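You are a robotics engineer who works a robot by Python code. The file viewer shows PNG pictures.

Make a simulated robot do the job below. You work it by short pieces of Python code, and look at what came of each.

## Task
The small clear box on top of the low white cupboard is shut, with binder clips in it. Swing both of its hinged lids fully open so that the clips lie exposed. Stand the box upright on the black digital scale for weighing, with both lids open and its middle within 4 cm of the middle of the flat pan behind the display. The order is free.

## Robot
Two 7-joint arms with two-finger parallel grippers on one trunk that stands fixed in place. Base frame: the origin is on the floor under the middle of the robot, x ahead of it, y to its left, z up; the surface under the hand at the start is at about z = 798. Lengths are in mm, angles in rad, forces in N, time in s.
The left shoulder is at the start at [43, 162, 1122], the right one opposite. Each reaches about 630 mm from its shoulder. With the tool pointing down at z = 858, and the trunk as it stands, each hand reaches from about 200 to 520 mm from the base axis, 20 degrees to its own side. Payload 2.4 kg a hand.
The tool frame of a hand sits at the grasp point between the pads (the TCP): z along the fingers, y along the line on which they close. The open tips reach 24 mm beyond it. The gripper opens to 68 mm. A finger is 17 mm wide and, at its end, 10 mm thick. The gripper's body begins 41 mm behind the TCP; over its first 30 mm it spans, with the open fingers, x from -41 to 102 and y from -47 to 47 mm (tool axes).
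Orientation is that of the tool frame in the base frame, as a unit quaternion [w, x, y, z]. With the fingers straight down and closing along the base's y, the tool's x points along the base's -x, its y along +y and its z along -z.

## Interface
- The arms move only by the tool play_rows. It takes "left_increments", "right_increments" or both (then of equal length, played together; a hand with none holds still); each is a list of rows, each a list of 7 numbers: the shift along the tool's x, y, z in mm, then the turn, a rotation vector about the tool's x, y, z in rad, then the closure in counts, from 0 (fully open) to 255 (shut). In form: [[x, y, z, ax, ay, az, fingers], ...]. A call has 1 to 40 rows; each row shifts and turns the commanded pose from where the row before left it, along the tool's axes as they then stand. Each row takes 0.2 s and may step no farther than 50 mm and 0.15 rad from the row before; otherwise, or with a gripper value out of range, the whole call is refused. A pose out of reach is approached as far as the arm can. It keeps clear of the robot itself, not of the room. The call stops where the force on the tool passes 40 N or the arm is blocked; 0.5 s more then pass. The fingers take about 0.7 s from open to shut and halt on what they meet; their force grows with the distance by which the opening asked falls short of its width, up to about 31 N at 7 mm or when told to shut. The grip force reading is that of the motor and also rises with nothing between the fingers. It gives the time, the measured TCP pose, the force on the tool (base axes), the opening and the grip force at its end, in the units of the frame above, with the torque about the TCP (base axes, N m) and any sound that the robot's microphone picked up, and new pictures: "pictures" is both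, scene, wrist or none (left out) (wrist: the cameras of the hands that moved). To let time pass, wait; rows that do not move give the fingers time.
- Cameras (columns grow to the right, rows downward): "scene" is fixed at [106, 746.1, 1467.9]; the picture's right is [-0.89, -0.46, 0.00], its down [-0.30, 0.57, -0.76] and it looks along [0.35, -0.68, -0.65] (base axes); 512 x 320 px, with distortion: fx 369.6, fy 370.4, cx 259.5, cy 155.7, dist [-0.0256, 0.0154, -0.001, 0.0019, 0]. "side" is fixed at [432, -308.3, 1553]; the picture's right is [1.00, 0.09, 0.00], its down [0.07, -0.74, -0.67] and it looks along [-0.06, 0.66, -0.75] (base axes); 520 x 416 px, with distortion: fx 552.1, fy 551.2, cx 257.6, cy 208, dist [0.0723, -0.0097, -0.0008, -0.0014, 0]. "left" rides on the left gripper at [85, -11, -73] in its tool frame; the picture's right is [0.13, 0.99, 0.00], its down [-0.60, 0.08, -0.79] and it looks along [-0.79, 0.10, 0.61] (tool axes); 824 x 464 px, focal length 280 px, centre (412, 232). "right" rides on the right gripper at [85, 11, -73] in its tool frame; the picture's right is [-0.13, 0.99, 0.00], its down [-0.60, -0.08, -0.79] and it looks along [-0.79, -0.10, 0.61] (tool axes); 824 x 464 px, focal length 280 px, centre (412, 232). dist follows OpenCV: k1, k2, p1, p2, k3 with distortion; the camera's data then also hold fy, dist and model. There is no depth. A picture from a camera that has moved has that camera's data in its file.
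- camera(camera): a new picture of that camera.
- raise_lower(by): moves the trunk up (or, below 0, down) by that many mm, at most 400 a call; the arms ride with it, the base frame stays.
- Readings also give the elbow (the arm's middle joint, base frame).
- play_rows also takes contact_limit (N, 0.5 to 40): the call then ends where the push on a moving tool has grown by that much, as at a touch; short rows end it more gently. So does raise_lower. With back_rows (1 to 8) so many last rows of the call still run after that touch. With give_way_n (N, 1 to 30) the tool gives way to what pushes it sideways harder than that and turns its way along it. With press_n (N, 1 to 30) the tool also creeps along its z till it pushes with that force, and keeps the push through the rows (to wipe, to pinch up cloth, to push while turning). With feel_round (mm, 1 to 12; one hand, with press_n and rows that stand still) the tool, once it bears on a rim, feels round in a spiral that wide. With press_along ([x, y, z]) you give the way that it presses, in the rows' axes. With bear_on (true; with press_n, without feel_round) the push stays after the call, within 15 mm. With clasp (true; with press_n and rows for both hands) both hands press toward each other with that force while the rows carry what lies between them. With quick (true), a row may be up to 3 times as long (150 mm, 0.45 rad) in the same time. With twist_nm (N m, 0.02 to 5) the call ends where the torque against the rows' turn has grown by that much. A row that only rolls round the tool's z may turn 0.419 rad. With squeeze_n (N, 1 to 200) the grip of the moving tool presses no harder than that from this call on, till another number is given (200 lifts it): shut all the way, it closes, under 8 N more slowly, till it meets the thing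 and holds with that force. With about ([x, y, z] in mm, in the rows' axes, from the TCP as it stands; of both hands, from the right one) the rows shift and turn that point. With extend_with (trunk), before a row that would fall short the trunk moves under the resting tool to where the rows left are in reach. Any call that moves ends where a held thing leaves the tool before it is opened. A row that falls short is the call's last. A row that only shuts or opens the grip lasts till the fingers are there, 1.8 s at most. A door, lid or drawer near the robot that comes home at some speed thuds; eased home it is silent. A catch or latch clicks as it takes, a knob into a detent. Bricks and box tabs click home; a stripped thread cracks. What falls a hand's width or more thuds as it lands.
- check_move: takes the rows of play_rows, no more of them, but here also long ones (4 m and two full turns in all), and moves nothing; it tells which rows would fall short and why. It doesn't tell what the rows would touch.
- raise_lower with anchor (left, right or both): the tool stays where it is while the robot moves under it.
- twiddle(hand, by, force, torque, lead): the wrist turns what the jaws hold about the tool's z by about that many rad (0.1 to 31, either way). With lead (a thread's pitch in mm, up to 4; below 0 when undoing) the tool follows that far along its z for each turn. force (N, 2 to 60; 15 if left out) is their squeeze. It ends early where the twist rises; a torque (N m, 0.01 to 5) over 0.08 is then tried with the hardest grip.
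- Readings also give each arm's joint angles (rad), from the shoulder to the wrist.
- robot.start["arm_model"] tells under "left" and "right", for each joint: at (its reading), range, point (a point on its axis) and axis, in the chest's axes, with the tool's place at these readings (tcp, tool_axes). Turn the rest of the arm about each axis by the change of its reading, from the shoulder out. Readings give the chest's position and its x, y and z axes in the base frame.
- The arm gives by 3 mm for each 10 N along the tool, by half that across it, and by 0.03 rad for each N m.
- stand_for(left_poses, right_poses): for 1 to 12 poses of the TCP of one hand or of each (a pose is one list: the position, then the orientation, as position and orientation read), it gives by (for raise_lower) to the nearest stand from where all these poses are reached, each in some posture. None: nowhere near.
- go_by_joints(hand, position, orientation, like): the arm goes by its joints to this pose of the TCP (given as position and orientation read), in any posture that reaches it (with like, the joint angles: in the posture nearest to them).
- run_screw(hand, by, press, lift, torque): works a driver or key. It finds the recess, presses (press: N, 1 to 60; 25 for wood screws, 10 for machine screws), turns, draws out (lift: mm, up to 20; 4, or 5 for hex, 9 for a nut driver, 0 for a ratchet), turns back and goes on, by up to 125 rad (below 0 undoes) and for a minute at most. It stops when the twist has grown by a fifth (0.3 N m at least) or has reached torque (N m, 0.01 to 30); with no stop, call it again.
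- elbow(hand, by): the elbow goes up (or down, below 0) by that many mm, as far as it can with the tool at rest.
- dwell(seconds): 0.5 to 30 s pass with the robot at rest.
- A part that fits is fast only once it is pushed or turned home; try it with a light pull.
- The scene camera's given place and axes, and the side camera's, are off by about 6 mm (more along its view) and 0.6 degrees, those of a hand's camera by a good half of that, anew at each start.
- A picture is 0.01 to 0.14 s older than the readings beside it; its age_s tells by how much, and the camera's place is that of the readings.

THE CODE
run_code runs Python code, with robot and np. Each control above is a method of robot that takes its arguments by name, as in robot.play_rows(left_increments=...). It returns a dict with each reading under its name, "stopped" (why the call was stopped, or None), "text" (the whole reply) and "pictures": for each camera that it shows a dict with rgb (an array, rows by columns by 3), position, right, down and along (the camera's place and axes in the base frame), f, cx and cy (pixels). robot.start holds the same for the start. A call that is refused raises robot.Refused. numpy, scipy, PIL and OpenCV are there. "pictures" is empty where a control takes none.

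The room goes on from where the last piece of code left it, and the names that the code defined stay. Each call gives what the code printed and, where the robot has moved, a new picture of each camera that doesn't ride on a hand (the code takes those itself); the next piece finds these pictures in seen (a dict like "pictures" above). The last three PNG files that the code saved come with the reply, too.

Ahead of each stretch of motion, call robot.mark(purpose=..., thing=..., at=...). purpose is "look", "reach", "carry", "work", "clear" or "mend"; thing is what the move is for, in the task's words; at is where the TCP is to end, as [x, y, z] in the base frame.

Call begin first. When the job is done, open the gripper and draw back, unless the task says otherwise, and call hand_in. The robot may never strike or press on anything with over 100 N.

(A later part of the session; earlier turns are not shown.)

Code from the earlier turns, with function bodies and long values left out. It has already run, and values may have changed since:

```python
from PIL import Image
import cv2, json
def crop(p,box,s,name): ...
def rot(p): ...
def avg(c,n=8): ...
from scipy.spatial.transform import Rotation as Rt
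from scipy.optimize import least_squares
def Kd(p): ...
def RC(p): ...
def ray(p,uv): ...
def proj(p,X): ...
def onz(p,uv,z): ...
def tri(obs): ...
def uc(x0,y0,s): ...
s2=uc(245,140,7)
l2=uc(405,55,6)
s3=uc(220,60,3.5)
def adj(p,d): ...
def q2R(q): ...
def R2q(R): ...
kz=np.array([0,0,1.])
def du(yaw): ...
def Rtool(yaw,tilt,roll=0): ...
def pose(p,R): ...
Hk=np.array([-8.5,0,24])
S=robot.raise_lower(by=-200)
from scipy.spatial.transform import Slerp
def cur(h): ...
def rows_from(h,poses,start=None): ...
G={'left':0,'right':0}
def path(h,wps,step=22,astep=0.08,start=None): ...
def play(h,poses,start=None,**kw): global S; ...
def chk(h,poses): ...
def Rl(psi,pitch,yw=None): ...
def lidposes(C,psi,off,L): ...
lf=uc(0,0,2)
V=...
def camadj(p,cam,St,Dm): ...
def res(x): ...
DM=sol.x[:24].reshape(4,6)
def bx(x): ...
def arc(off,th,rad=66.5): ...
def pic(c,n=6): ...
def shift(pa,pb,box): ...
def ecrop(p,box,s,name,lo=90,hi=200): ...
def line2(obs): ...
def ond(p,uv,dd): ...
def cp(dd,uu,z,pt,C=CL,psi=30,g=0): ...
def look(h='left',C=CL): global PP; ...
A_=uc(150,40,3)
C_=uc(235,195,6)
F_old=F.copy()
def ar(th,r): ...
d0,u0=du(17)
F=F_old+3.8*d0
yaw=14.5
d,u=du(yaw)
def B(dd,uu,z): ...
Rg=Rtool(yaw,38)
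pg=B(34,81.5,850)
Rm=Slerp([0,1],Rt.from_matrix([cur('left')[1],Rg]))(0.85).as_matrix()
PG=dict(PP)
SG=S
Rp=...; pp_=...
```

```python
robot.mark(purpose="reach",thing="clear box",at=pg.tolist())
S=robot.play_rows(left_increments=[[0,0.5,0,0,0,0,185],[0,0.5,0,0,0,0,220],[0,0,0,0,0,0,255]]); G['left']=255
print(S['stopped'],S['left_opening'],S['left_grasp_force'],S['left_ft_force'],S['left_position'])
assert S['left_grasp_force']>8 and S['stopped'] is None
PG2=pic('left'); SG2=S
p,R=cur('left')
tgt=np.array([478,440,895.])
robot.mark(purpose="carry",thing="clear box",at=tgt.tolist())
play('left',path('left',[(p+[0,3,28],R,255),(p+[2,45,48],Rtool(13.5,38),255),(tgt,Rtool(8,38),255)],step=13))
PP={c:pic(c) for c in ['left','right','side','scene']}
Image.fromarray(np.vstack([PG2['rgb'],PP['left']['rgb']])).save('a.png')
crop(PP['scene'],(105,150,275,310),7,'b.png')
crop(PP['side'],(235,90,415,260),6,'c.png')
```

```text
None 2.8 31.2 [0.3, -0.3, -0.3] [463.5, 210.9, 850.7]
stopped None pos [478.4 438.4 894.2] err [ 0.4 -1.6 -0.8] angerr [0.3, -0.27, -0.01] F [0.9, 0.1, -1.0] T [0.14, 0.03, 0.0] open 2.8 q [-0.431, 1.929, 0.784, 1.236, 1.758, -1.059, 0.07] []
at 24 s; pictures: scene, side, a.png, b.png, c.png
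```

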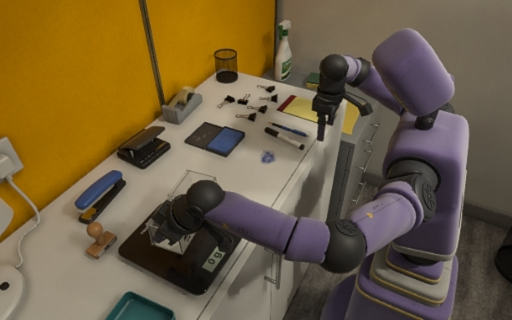

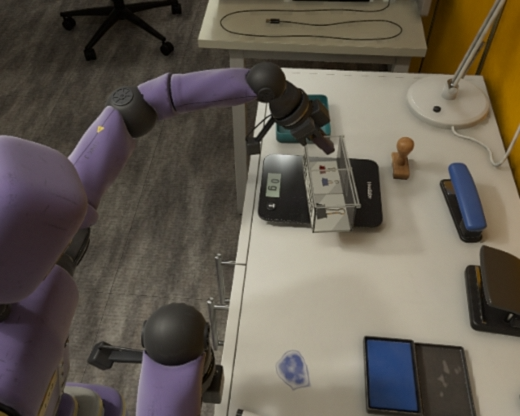

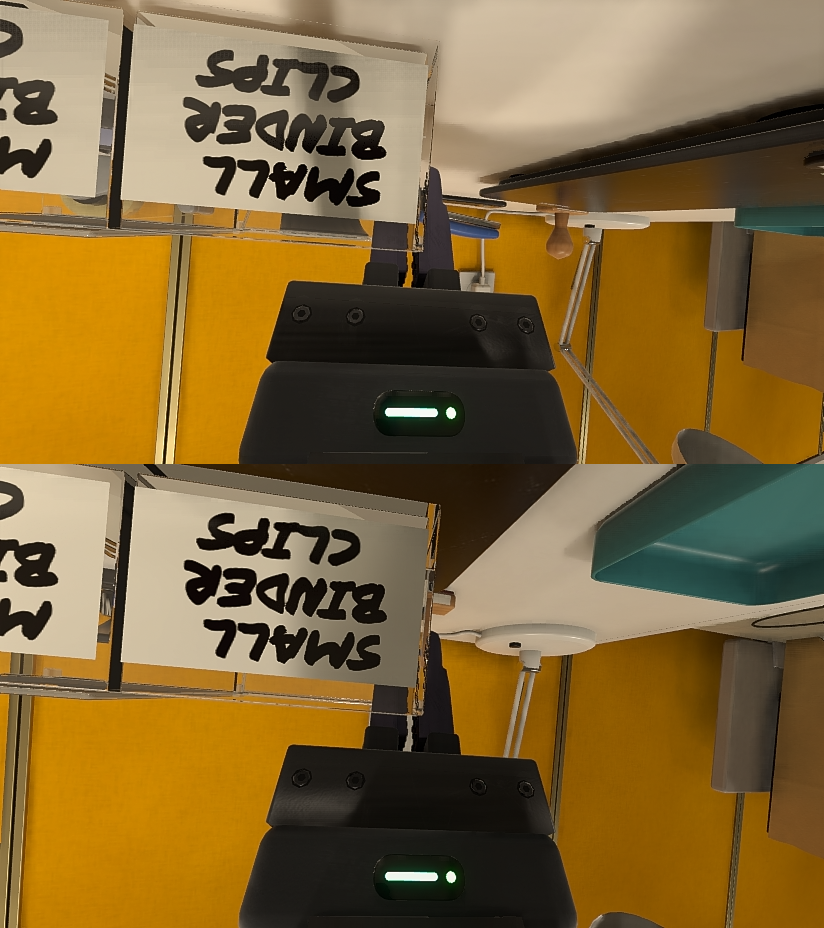

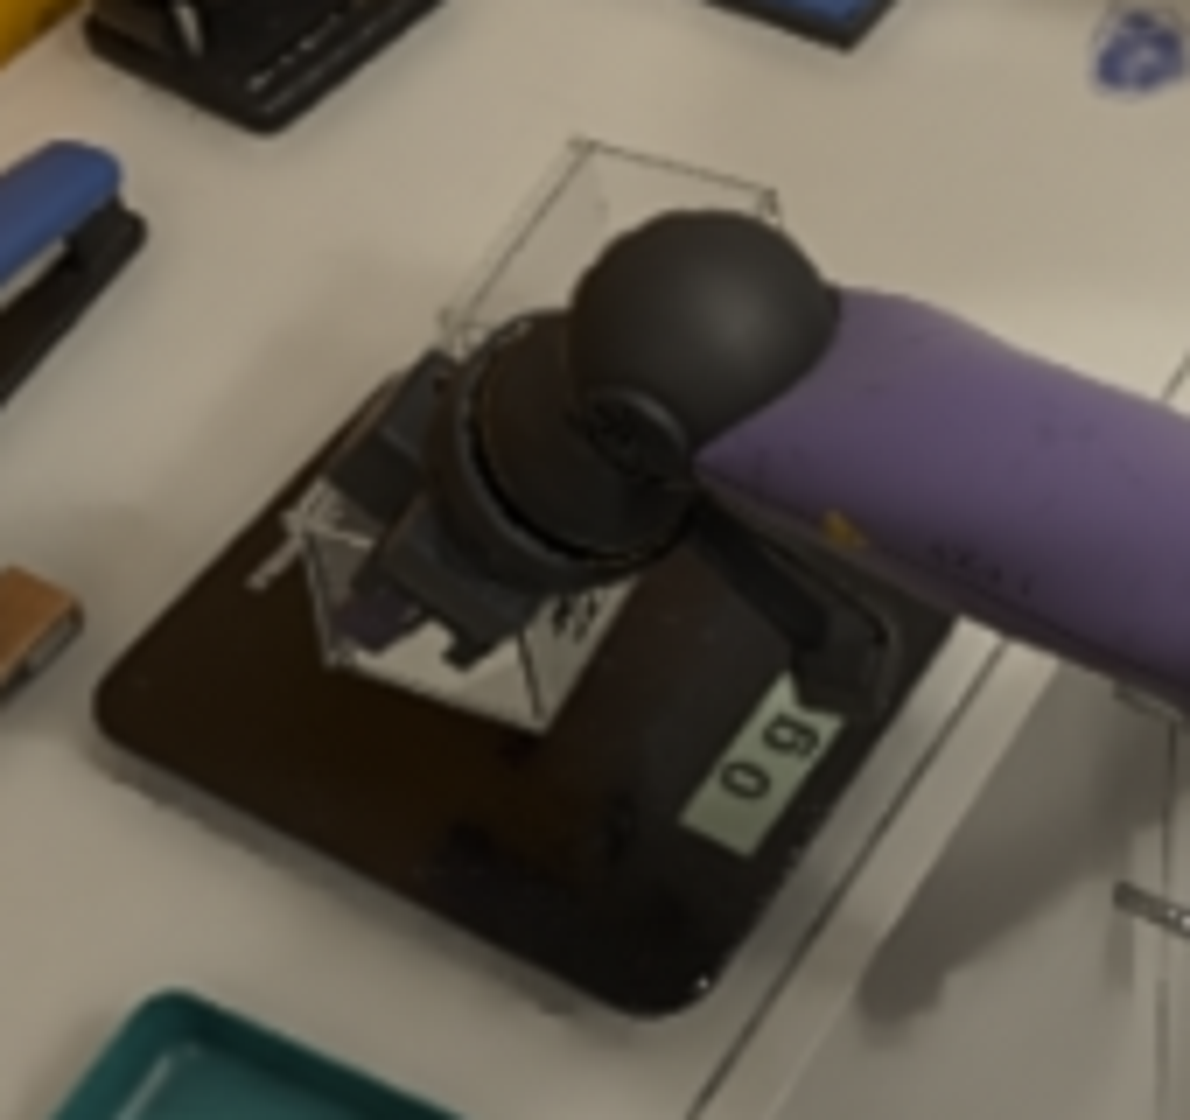

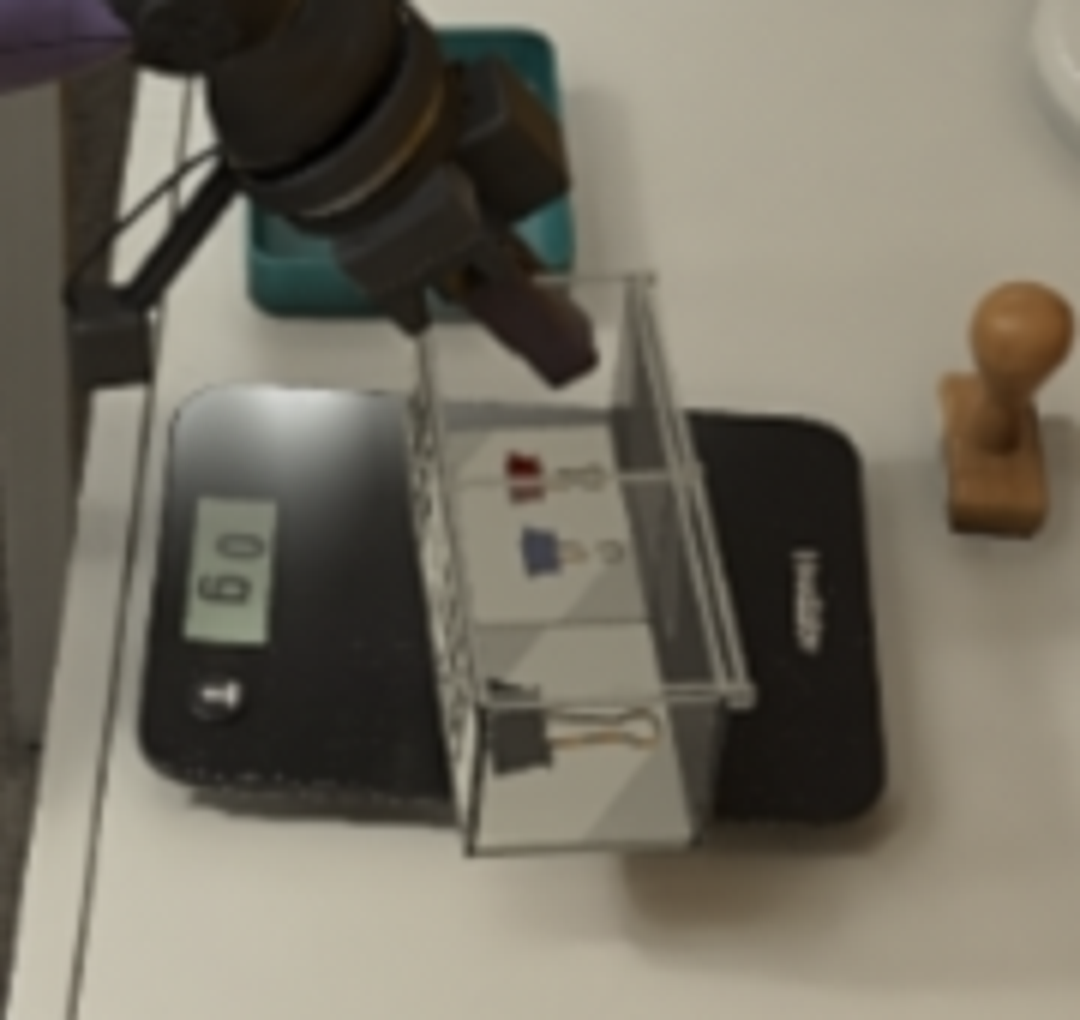

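```python
def gray(p): return cv2.cvtColor(p['rgb'],cv2.COLOR_RGB2GRAY)
ref=PG['left']; Fg,dg,ug=F.copy(),d.copy(),u.copy()
mask=np.zeros((464,824),np.uint8); mask[45:210,175:395]=255; mask[10:180,0:65]=255
fp=cv2.goodFeaturesToTrack(gray(ref),120,0.03,6,mask=mask)
XB=np.array([ond(ref,q[0],0) for q in fp])-[0,0,860]
def boxpose(p,R0_,t0_):
    uv0=proj(p,XB@R0_.T+t0_).astype(np.float32)
    H,_=cv2.findHomography(fp[:,0],uv0)
    w=cv2.warpPerspective(gray(ref),H,(824,464))
    nrm=lambda g:np.clip(g.astype(np.float32)/(cv2.GaussianBlur(cv2.dilate(g,np.ones((21,21))),(0,0),5)+1.)*220,0,255).astype(np.uint8)
    uv,st,er=cv2.calcOpticalFlowPyrLK(nrm(w),nrm(gray(p)),uv0[:,None],None,winSize=(21,21),maxLevel=2)
    ok=(st[:,0]>0)&(uv0[:,1]>10)&(uv0[:,0]>10)&(uv0[:,0]<814); uv=uv[:,0]
    f=lambda x:(proj(p,XB[ok]@(Rt.from_rotvec(x[3:]).as_matrix()@R0_).T+t0_+x[:3])-uv[ok]).ravel()
    so=least_squares(f,np.zeros(6),loss='cauchy',x_scale='jac')
    print('n',ok.sum(),'med',np.median(abs(so.fun)))
    return Rt.from_rotvec(so.x[3:]).as_matrix()@R0_,t0_+so.x[:3]
Rb0=np.c_[dg,ug,kz]; p0=np.array(SG['left_position']);R0g=q2R(SG['left_orientation'])
p,R=cur('left')
Rb,tb=boxpose(PP['left'],R@R0g.T@Rb0,p+R@R0g.T@(Fg-p0))
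print(Rt.from_matrix(Rb).as_euler('ZYX',degrees=True).round(2).tolist(),tb)
Rh=R.T@Rb; th=R.T@(tb-p)
for q in [(0,83,-62),(0,-83,-62),(64,83,-62),(64,-83,-62),(66.5,-82,0),(66.5,82,0)]:
    X=tb+Rb@np.array(q); print(q,X,(proj(PP['side'],X)[0]+.5-[235,90])*6,(proj(PP['scene'],X)[0]+.5-[105,150])*7)
for nm,pts in [('side',[s2(112,330),s2(948,370),s2(300,103),s2(800,133),s2(300,568),s2(800,597)]),('left',[l2(550,132),l2(300,812),l2(745,490),l2(135,450)]),('l2',[lf(1240,125),lf(1125,420),lf(1200,514),lf(1380,508),lf(1600,365)])]:
    print(nm,[onz(camadj(*V[nm],DM),q,816.2) for q in pts])
```

```text
n 114 med 0.06320137196060216
[8.03, -0.44, 0.47] [457.3 353.3 904.1]
(0, 83, -62) [446.1 436.1 842.8] [406.2 433.8] [540.  730.5]
(0, -83, -62) [469.3 271.7 841.4] [469.1 855.2] [785.3 325.7]
(64, 83, -62) [509.4 445.  843.2] [613.6 424.3] [342.4 665.8]
(64, -83, -62) [532.6 280.6 841.9] [701.1 844.3] [609.9 277.8]
(66.5, -82, 0) [534.6 281.4 903.9] [737.8 692.7] [579.5 139.9]
(66.5, 82, 0) [511.7 443.8 905.3] [643.4 273.9] [295.3 521.8]
side [array([372.6, 391.6, 816.2]), array([589.7, 395.4, 816.2]), array([417.1, 482.7, 816.2]), array([554.4, 481.9, 816.2]), array([426.1, 314. , 816.2]), array([549.3, 315.1, 816.2])]
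left [array([371.3, 394.6, 816.2]), array([587.8, 391.7, 816.2]), array([453.6, 481.6, 816.2]), array([464.1, 314.5, 816.2])]
l2 [array([399.5, 309.1, 816.2]), array([515.9, 311.6, 816.2]), array([588.5, 370.4, 816.2]), array([588.5, 457.6, 816.2]), array([498.3, 482.9, 816.2])]
at 24 s; pictures: none, as the robot has not moved
```

```python
def bp(x,y,h,yw,tilt,g=255):
    Rb=Rt.from_euler('ZYX',[yw,-tilt,0],degrees=True).as_matrix()
    tb=np.array([x,y,816.2+h])-Rb@np.array([32,0,-62.]); R=Rb@Rh.T
    return (tb-R@th,R,g)
pa=[bp(*a) for a in [(492,358,25.5,8,0.7),(501,358,24,8,1.4),(513,359,21.5,8,2.4),(525,360,18.5,8,3.3),(534,361.5,15.5,8,3.8),(538,364,12.5,8,4)]]
pb=[bp(*a) for a in [(537,367,10.4,7.8,4),(533,370.5,8.9,7.4,4),(524,377,7.3,6.5,4),(513,384,5.6,5,3.7),(502,391,4.0,3.5,2.5),(494,395.5,2.3,2.5,1),(490,397.5,0.8,2,0)]]
r_=robot.check_move(left_increments=rows_from('left',pa+pb)); print(r_['text'])
if 'every row' in r_['text']:
    robot.mark(purpose="carry",thing="clear box",at=pb[-1][0].tolist())
    play('left',pa+pb,contact_limit=6)
    PP={c:pic(c) for c in ['left','side','scene']}
    p,R=cur('left'); Rb,tb=boxpose(PP['left'],R@Rh,p+R@th)
    print(Rt.from_matrix(Rb).as_euler('ZYX',degrees=True).round(2).tolist(),tb+Rb@np.array([32,0,-62.]))
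    Image.fromarray(PP['left']['rgb']).save('a.png')
    crop(PP['scene'],(105,150,275,310),7,'b.png')
    crop(PP['side'],(235,90,415,260),6,'c.png')
```

```text
every row is in reach
stopped None pos [487.7 479.2 868.5] err [-0.2  0.5  0.3] angerr [0.05, -0.05, -0.07] F [0.7, 0.2, -1.8] T [0.12, 0.01, 0.0] open 2.8 q [-0.709, 2.004, 0.904, 0.838, 2.056, -1.044, -0.393] []
n 117 med 0.06910531412646037
[2.09, 0.02, -0.06] [489.9 396.6 817. ]
at 28 s; pictures: scene, side, a.png, b.png, c.png
```

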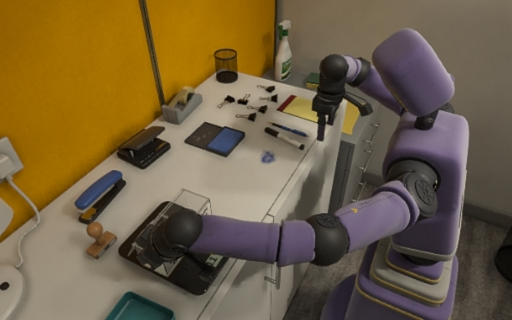

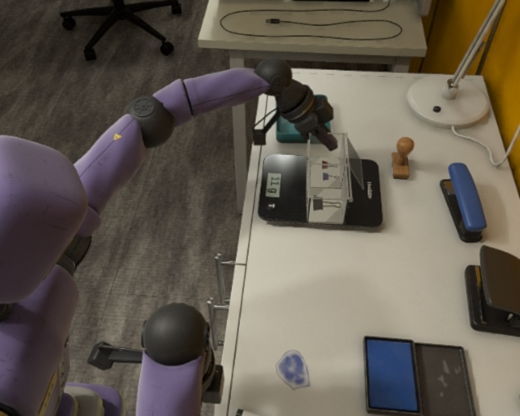

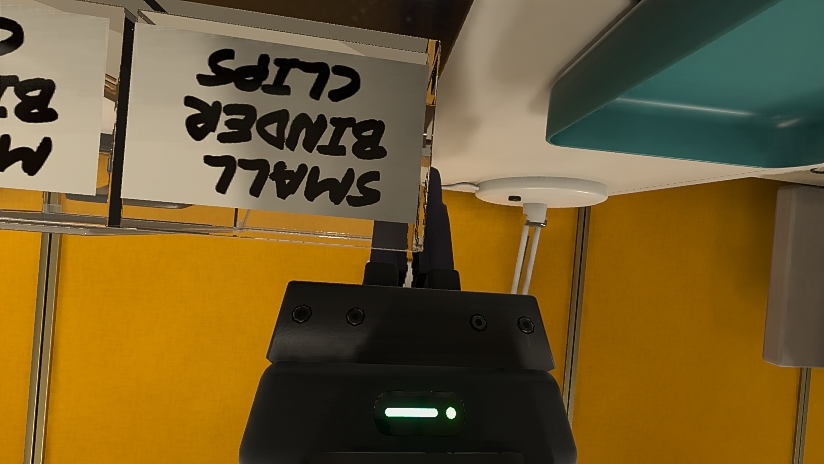

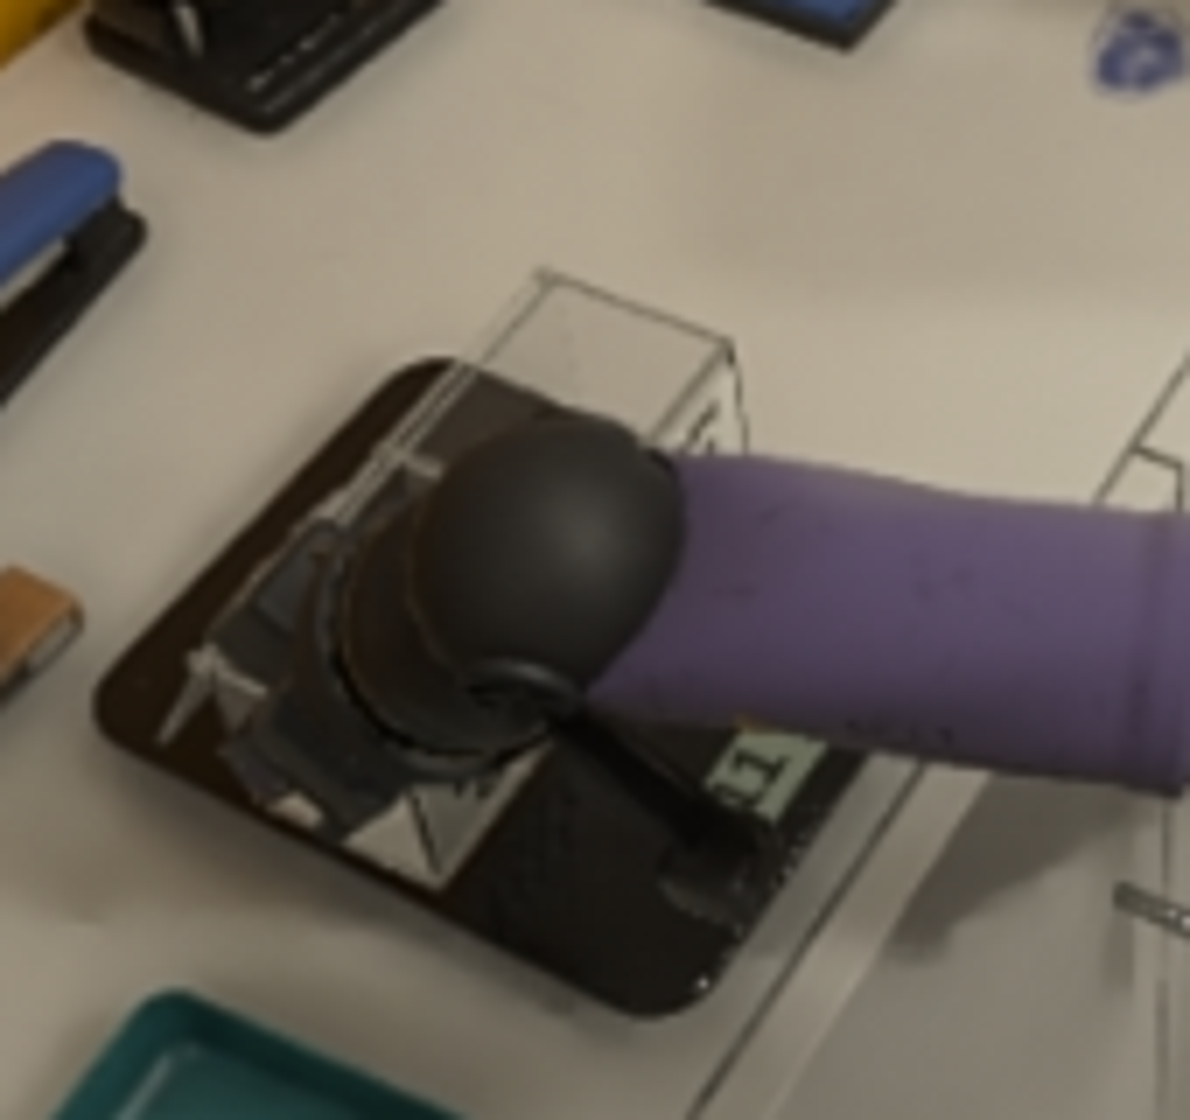

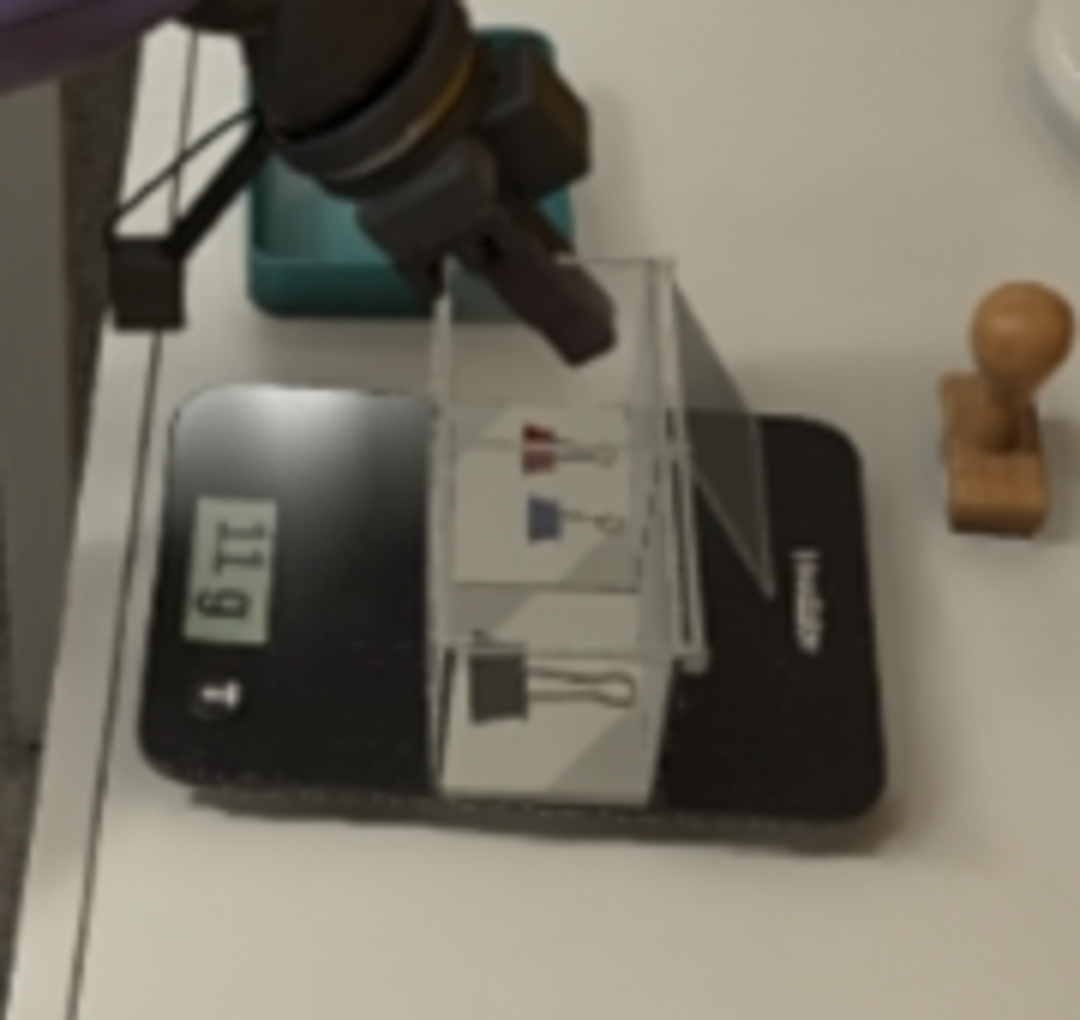

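```python
p,R=cur('left')
ps=[(p+np.array([-0.6,0,-0.6])*i,R,255) for i in range(1,6)]
robot.mark(purpose="carry",thing="clear box",at=ps[-1][0].tolist())
play('left',ps,contact_limit=2.5)
PP={c:pic(c) for c in ['left','side']}
p,R=cur('left'); Rb,tb=boxpose(PP['left'],R@Rh,p+R@th)
print(Rt.from_matrix(Rb).as_euler('ZYX',degrees=True).round(2).tolist(),tb+Rb@np.array([32,0,-62.]))
crop(PP['side'],(235,90,415,260),6,'c.png')
```

```text
stopped stopped in row 4 (left hand): the force on the tool changed by as much as was asked; the commanded pose now lies on the row's line, as far along as the tool got pos [484.7 480.2 867.9] err [0.  1.  2.4] angerr [-0.0, 0.11, 0.0] F [0.3, 0.7, 0.8] T [0.16, 0.05, -0.02] open 2.8 q [-0.7, 1.993, 0.901, 0.857, 2.046, -1.04, -0.382] []
n 113 med 0.0882787131848346
[2.15, 0.08, -0.04] [488.8 397.5 817. ]
at 30 s; pictures: scene, side, c.png
```

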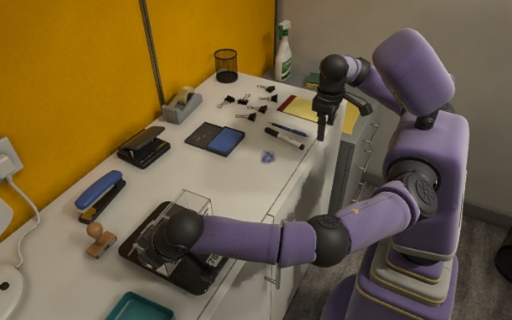

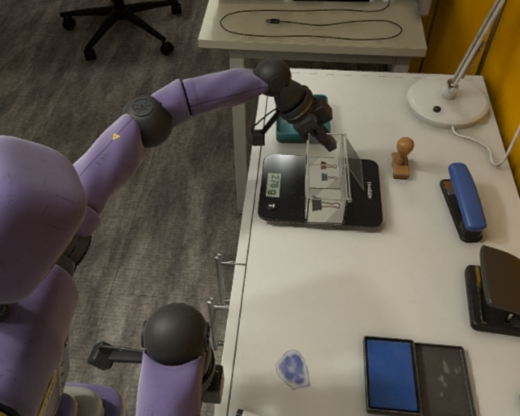

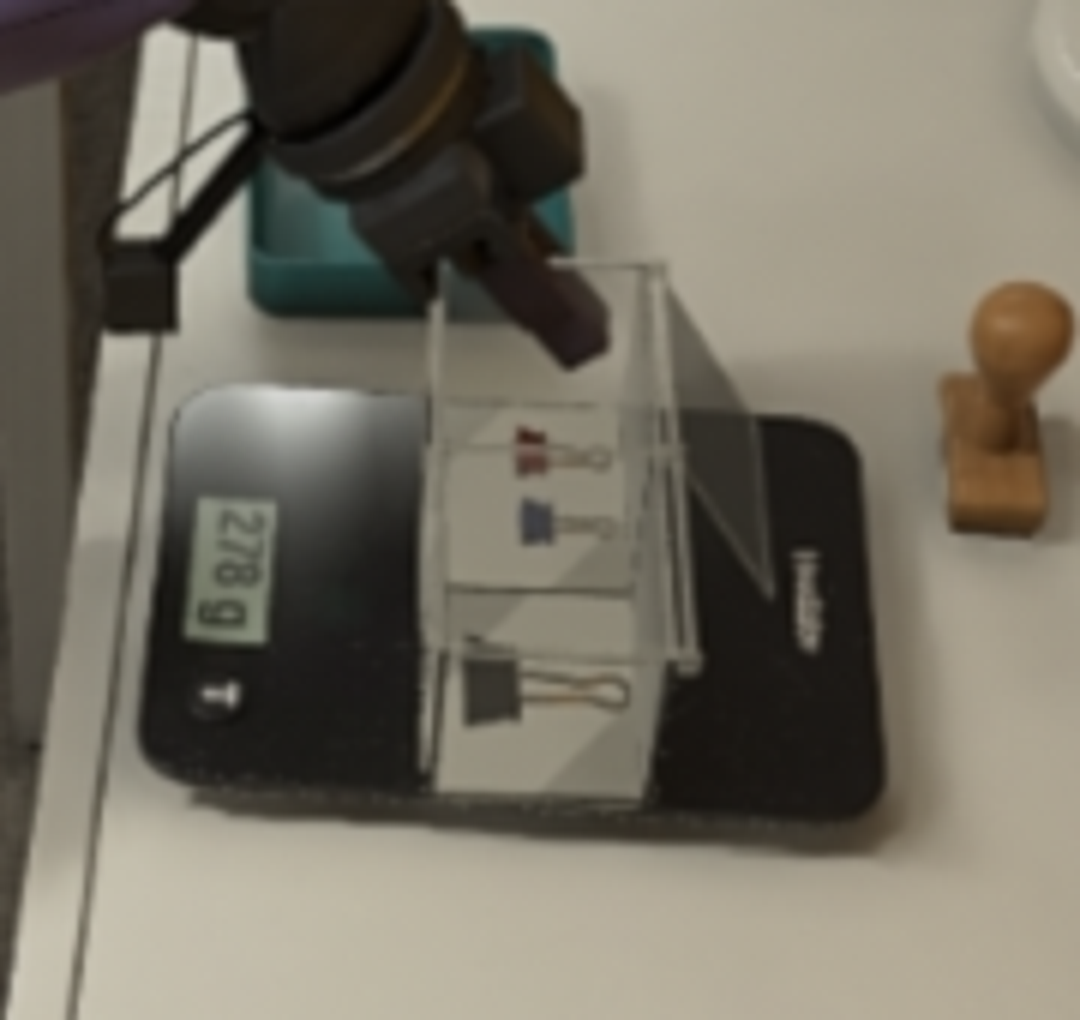

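```python
F=np.array([456.0,396.2,878.3]); yaw=2.1; d,u=du(yaw)
p,R=cur('left'); Rk=Rtool(yaw,47)
def hk(dd,z,uu=-26,R_=None):
    R_=Rk if R_ is None else R_
    return (B(dd,uu,z)-R_@Hk,R_,255)
up=p-22*d+42*kz
robot.mark(purpose="clear",thing="clear box",at=up.tolist())
play('left',[(p,R,175)])
assert S['left_opening']>15
play('left',path('left',[(up,R,175)],step=10))
w=hk(-7,871.5)
robot.mark(purpose="reach",thing="right hinged lid of the clear box",at=w[0].tolist())
play('left',path('left',[(B(-30,35,909),Rtool(yaw,43),225),(B(-34,-12,889),Rtool(yaw,46.5),255),w],step=13))
def look2():
    global PP
    PP={c:pic(c) for c in ['left','side','scene']}
    p,R=cur('left'); print('tip',bx(p+R@Hk))
    crop(PP['left'],(180,0,680,300),3,'a.png')
    crop(PP['scene'],(105,150,275,310),6,'b.png')
    crop(PP['side'],(235,90,415,260),6,'c.png')
look2()
Rb,tb=boxpose(PP['left'],np.c_[d,u,kz],F); print(Rt.from_matrix(Rb).as_euler('ZYX',degrees=True).round(2).tolist(),bx(tb))
```

```text
stopped None pos [486.  478.7 867.9] err [ 1.3 -1.5  0. ] angerr [-0.11, 0.11, -0.04] F [-0.3, 0.0, 0.5] T [-0.01, 0.02, 0.03] open 21.5 q [-0.707, 2.0, 0.902, 0.845, 2.053, -1.042, -0.389] []
stopped None pos [463.6 479.8 910.2] err [0.9 0.4 0.3] angerr [-0.15, -0.0, 0.07] F [0.7, -0.5, 0.9] T [0.0, -0.01, -0.02] open 21.5 q [-0.508, 1.955, 0.883, 0.916, 1.95, -1.182, -0.333] []
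stopped None pos [425.4 367.6 881.3] err [-1.2 -1.5 -0.4] angerr [0.12, -0.03, 0.2] F [-0.7, 0.0, -0.3] T [0.0, 0.02, -0.04] open 0.1 q [-0.211, 1.508, 0.822, 1.918, 1.353, -1.159, 0.37] []
tip [ -8.3 -27.4 871.2]
n 120 med 0.08411903578723923
[2.12, 0.32, 0.03] [  0.2  -1.5 878.4]
at 35 s; pictures: scene, side, a.png, b.png, c.png
```

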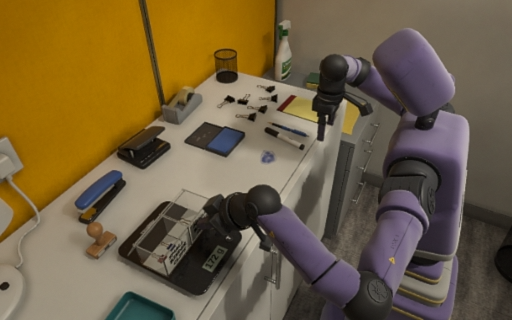

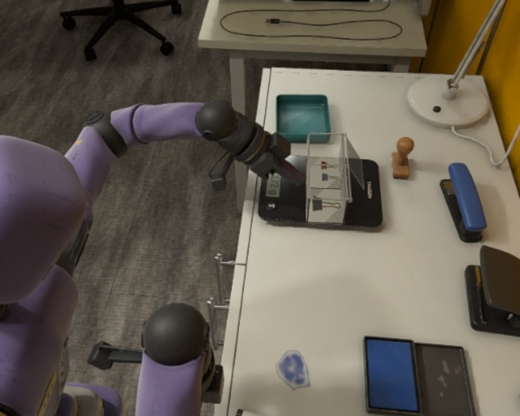

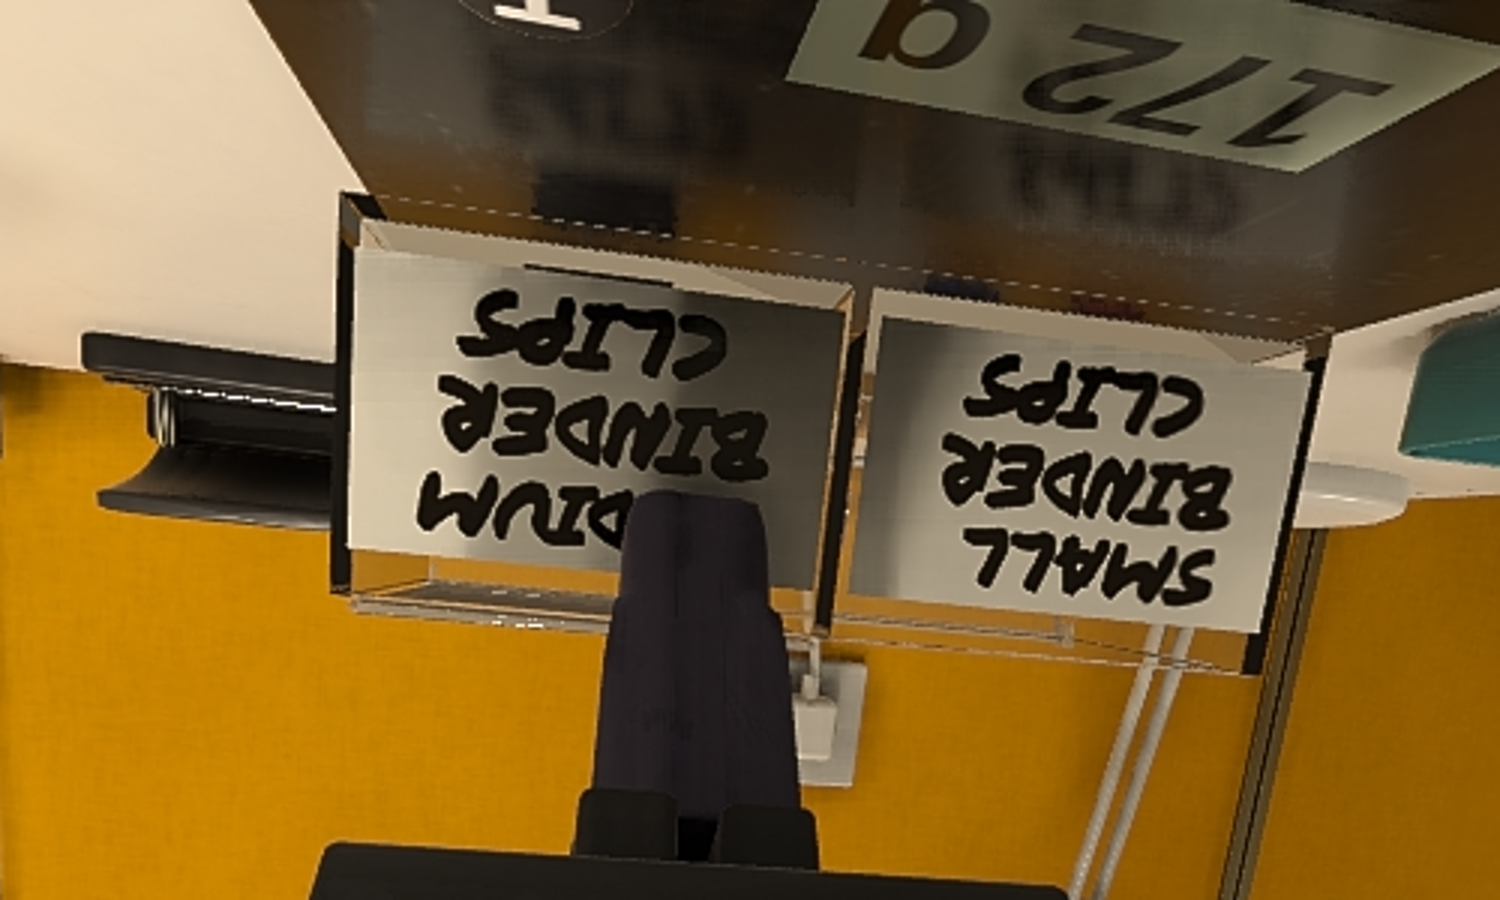

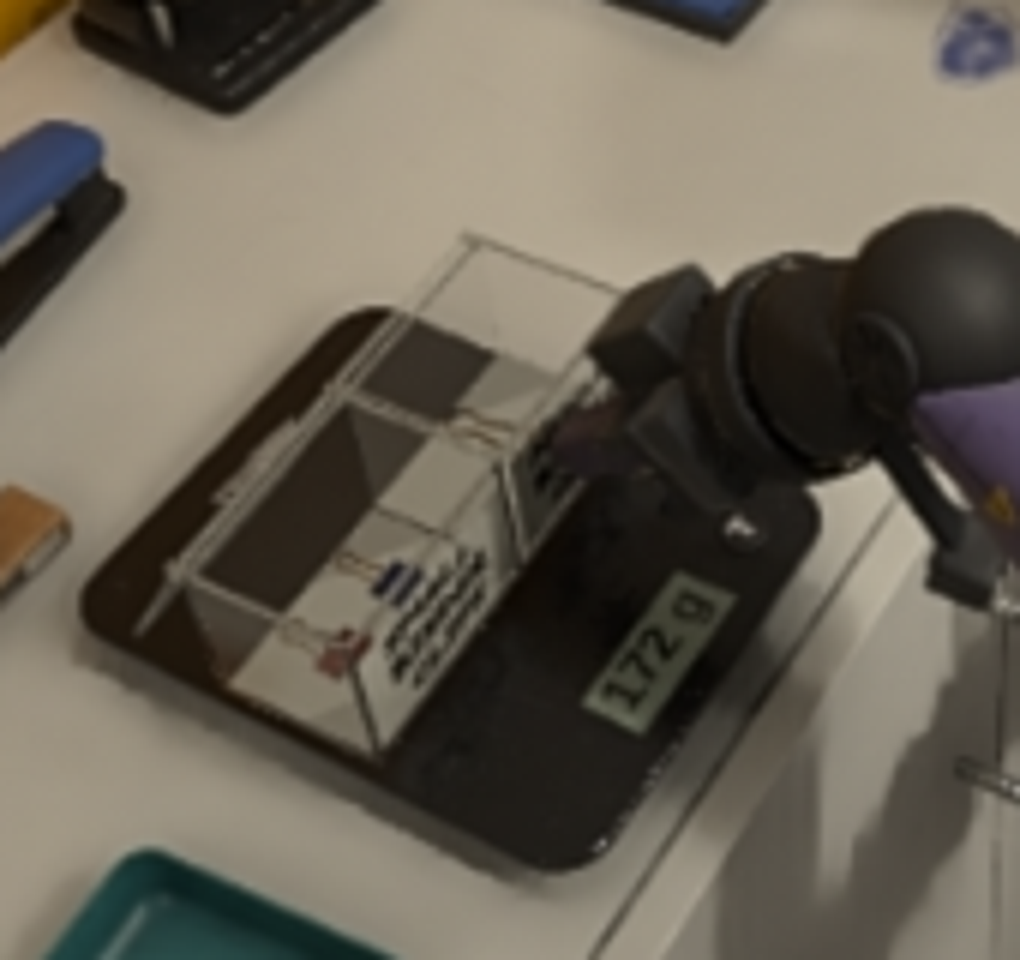

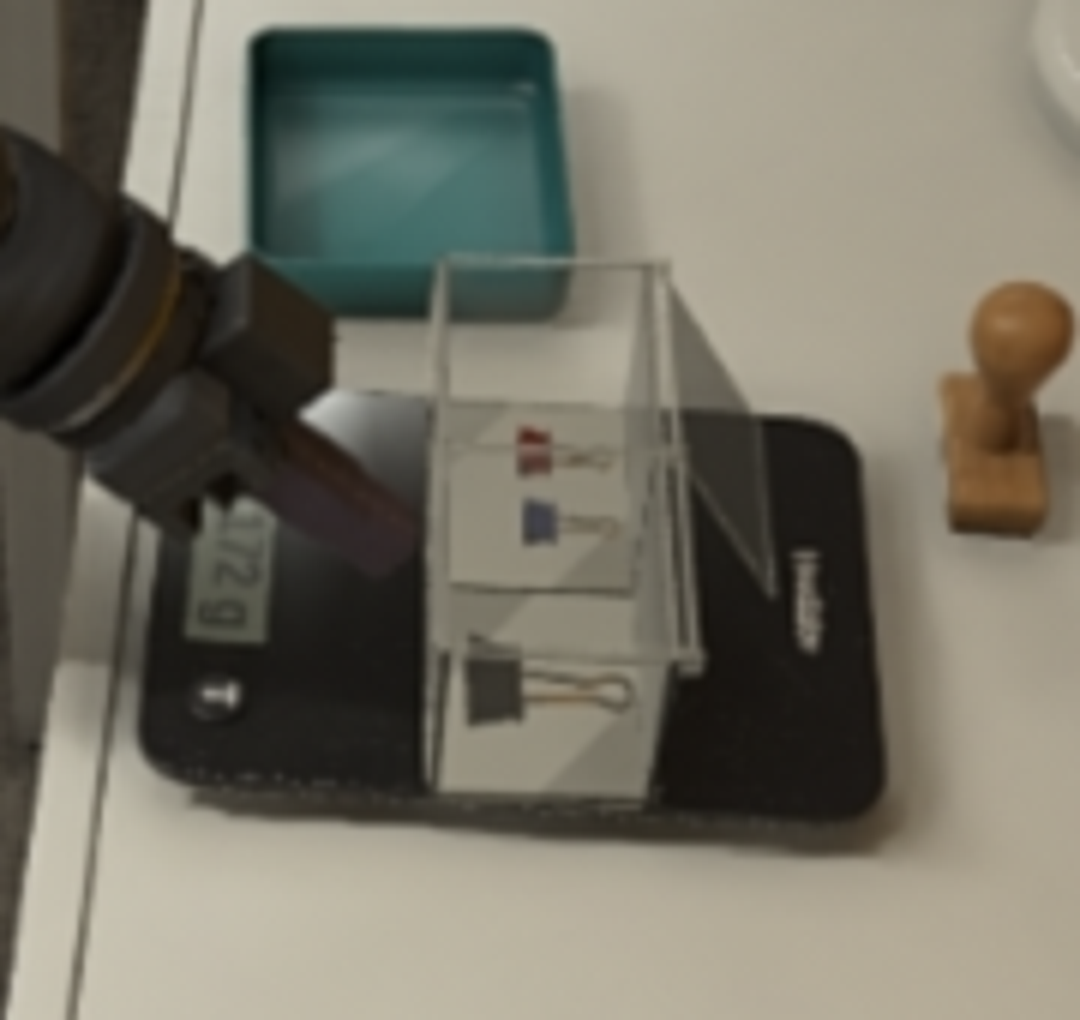

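```python
ps=[hk(a,z,-27.4) for a,z in [(-5.5,871.7),(-3,872.2),(-1.6,872.7),(-1.1,873.4),(-1.0,875),(-0.9,877.3),(-0.7,880),(-0.2,883.3),(0.5,886.5)]]
robot.mark(purpose="work",thing="right hinged lid of the clear box",at=ps[-1][0].tolist())
play('left',ps)
look2()
Rb,tb=boxpose(PP['left'],np.c_[d,u,kz],F); print(Rt.from_matrix(Rb).as_euler('ZYX',degrees=True).round(2).tolist(),bx(tb))
```

```text
stopped None pos [435.4 369.8 896.9] err [1.2 1.8 0.2] angerr [-0.05, 0.23, 0.01] F [-0.2, 0.2, 0.0] T [0.01, -0.03, -0.01] open 0.1 q [-0.197, 1.587, 0.815, 1.85, 1.417, -1.147, 0.356] []
tip [  1.8 -25.6 886.7]
n 120 med 0.09542737589878669
[2.83, 0.37, -0.14] [  3.   -1.2 879.9]
at 37 s; pictures: scene, side, a.png, b.png, c.png
```

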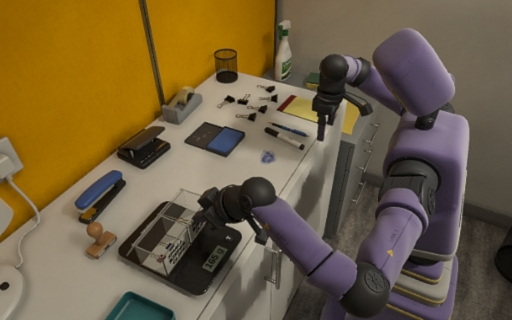

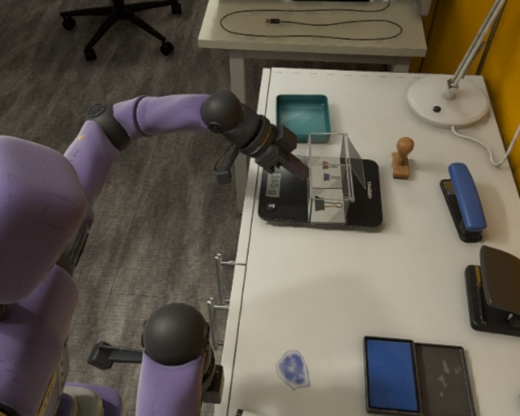

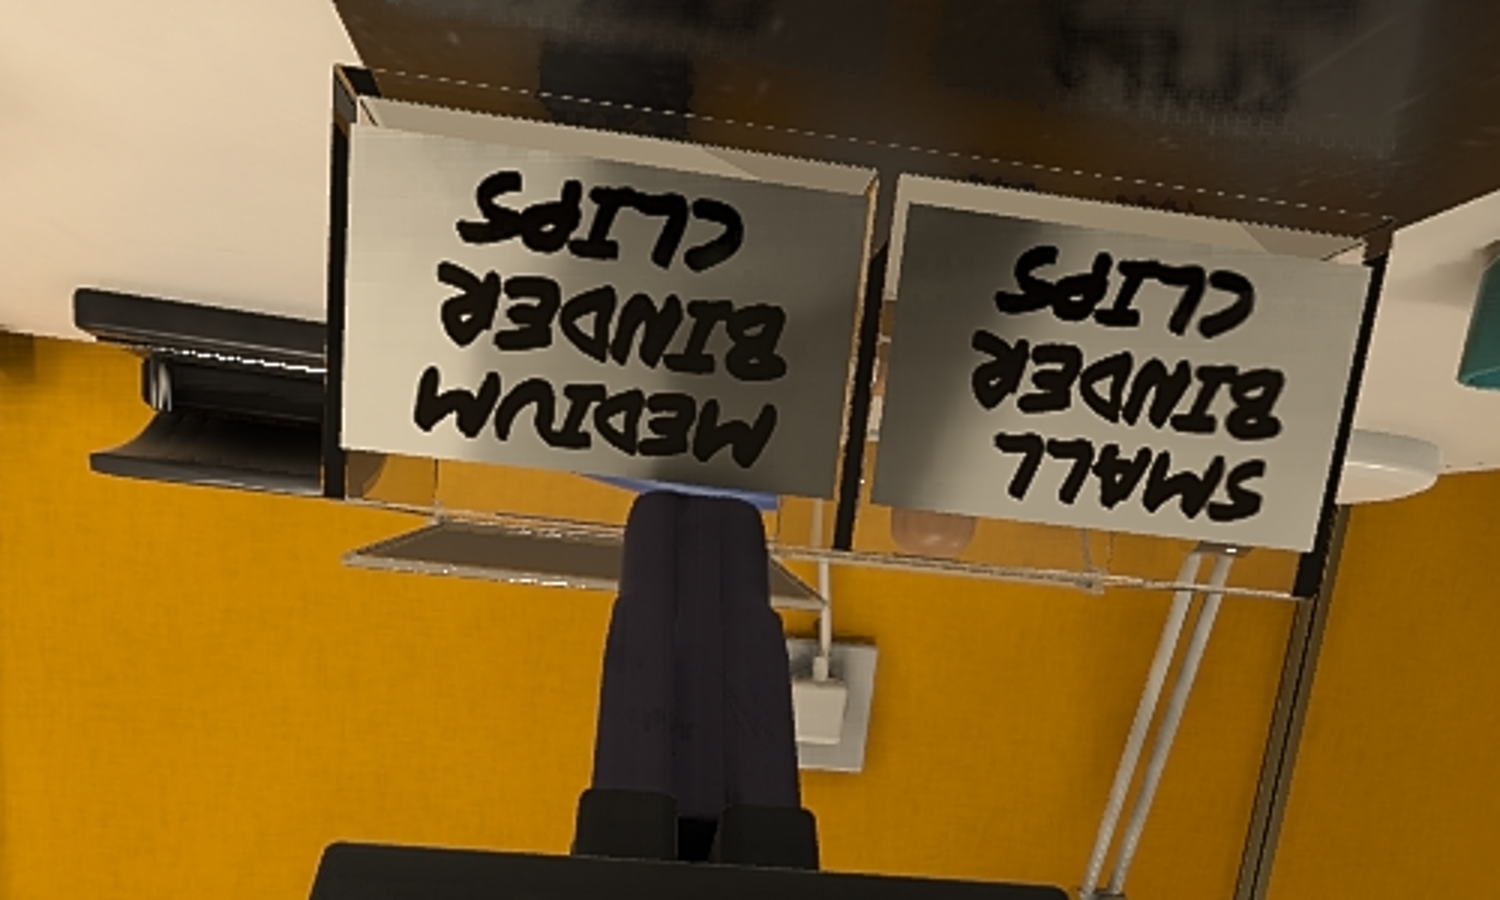

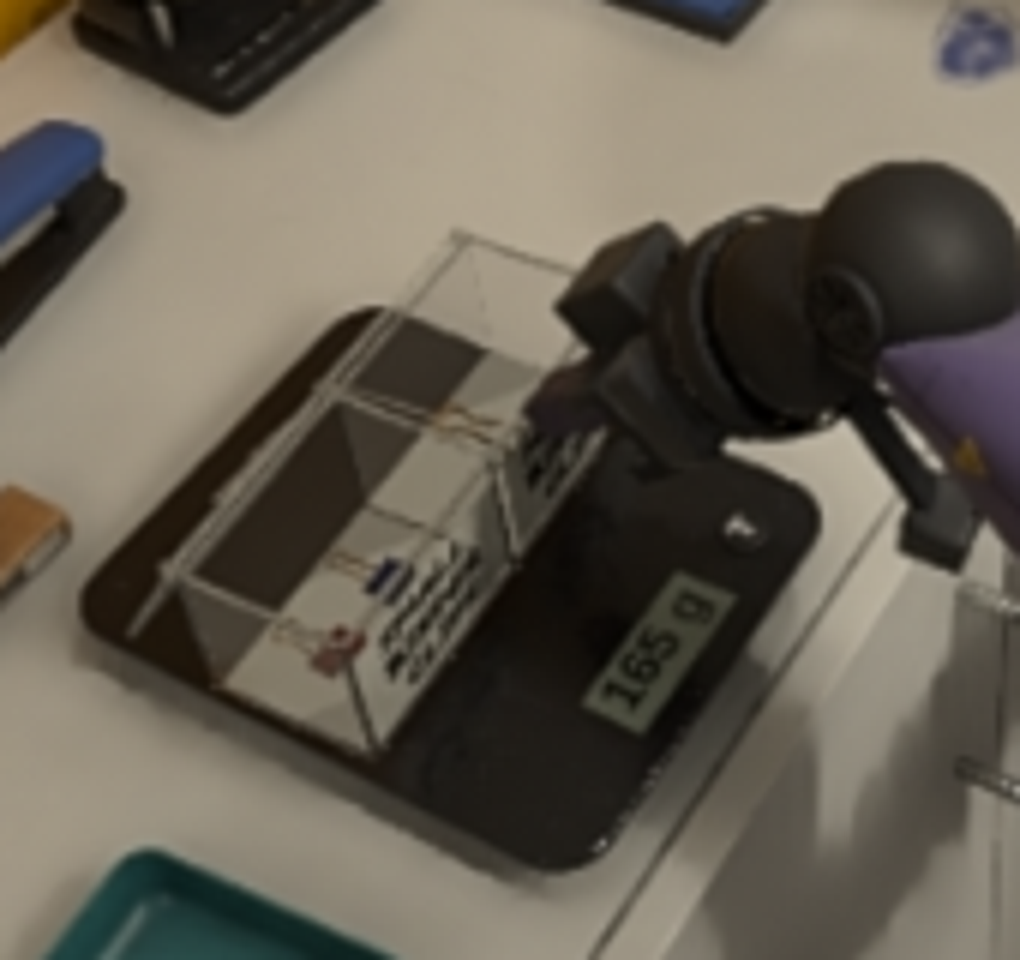

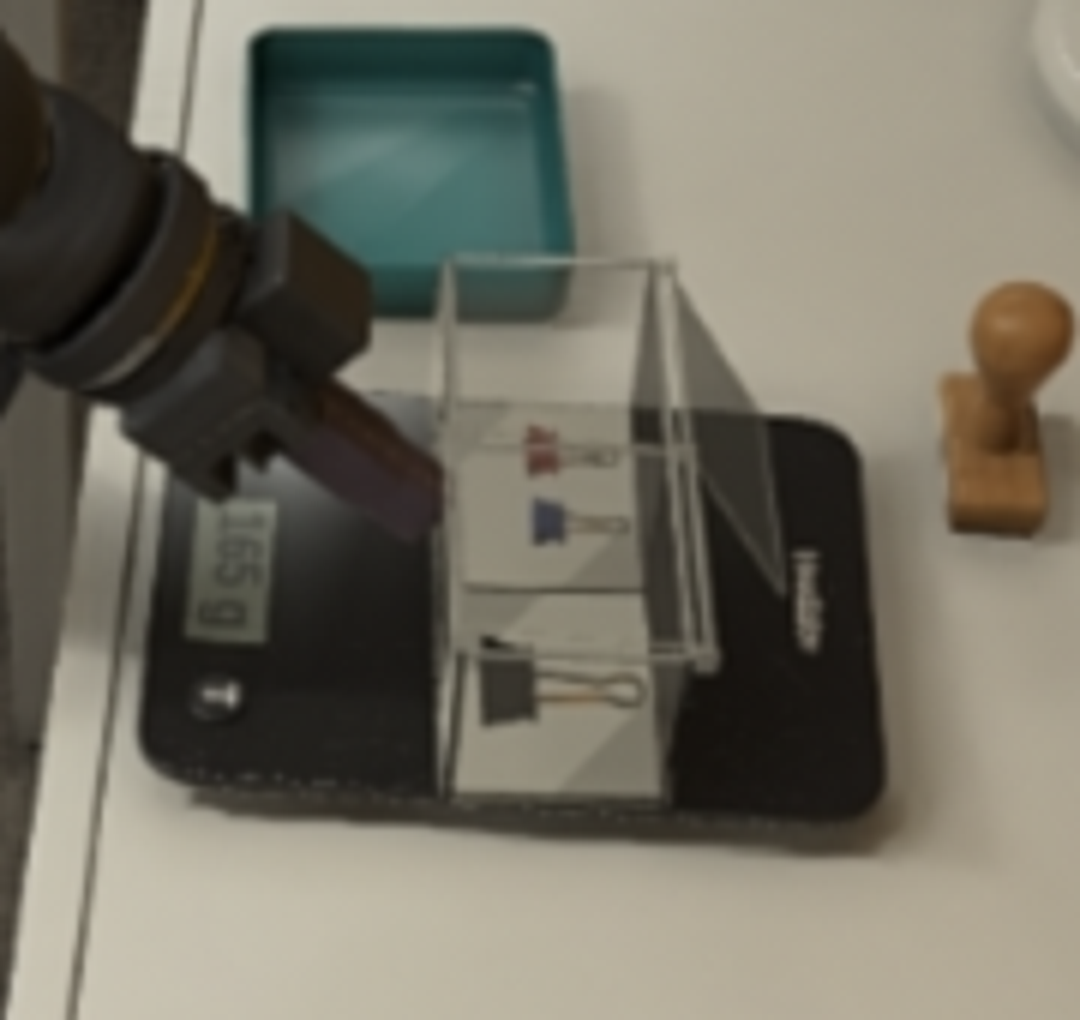

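```python
F=F+3*d-1.2*u; yaw=2.8; d,u=du(yaw)
def ar(th_,r): t=np.radians(th_); return 66.5-r*np.cos(t),879+r*np.sin(t)
ps=[hk(*ar(t,r),-24.5) for t,r in [(9,67.9),(13,67.6),(19,67.2),(26,66.4),(34,65),(43,63),(52,61),(61,60),(70,59.5),(79,59.5),(87,59.5),(93,59.5),(97,59.5),(100,59.5)]]
robot.mark(purpose="work",thing="right hinged lid of the clear box",at=ps[-1][0].tolist())
play('left',ps)
look2()
```

```text
stopped None pos [513.9 371.6 948.1] err [ 0.3 -1.9  0.4] angerr [0.01, -0.28, -0.1] F [-0.3, 0.2, 0.6] T [0.01, 0.01, 0.0] open 0.1 q [-0.415, 2.049, 0.843, 1.314, 1.775, -0.958, 0.173] []
tip [ 77.  -26.5 938.1]
at 40 s; pictures: scene, side, a.png, b.png, c.png
```

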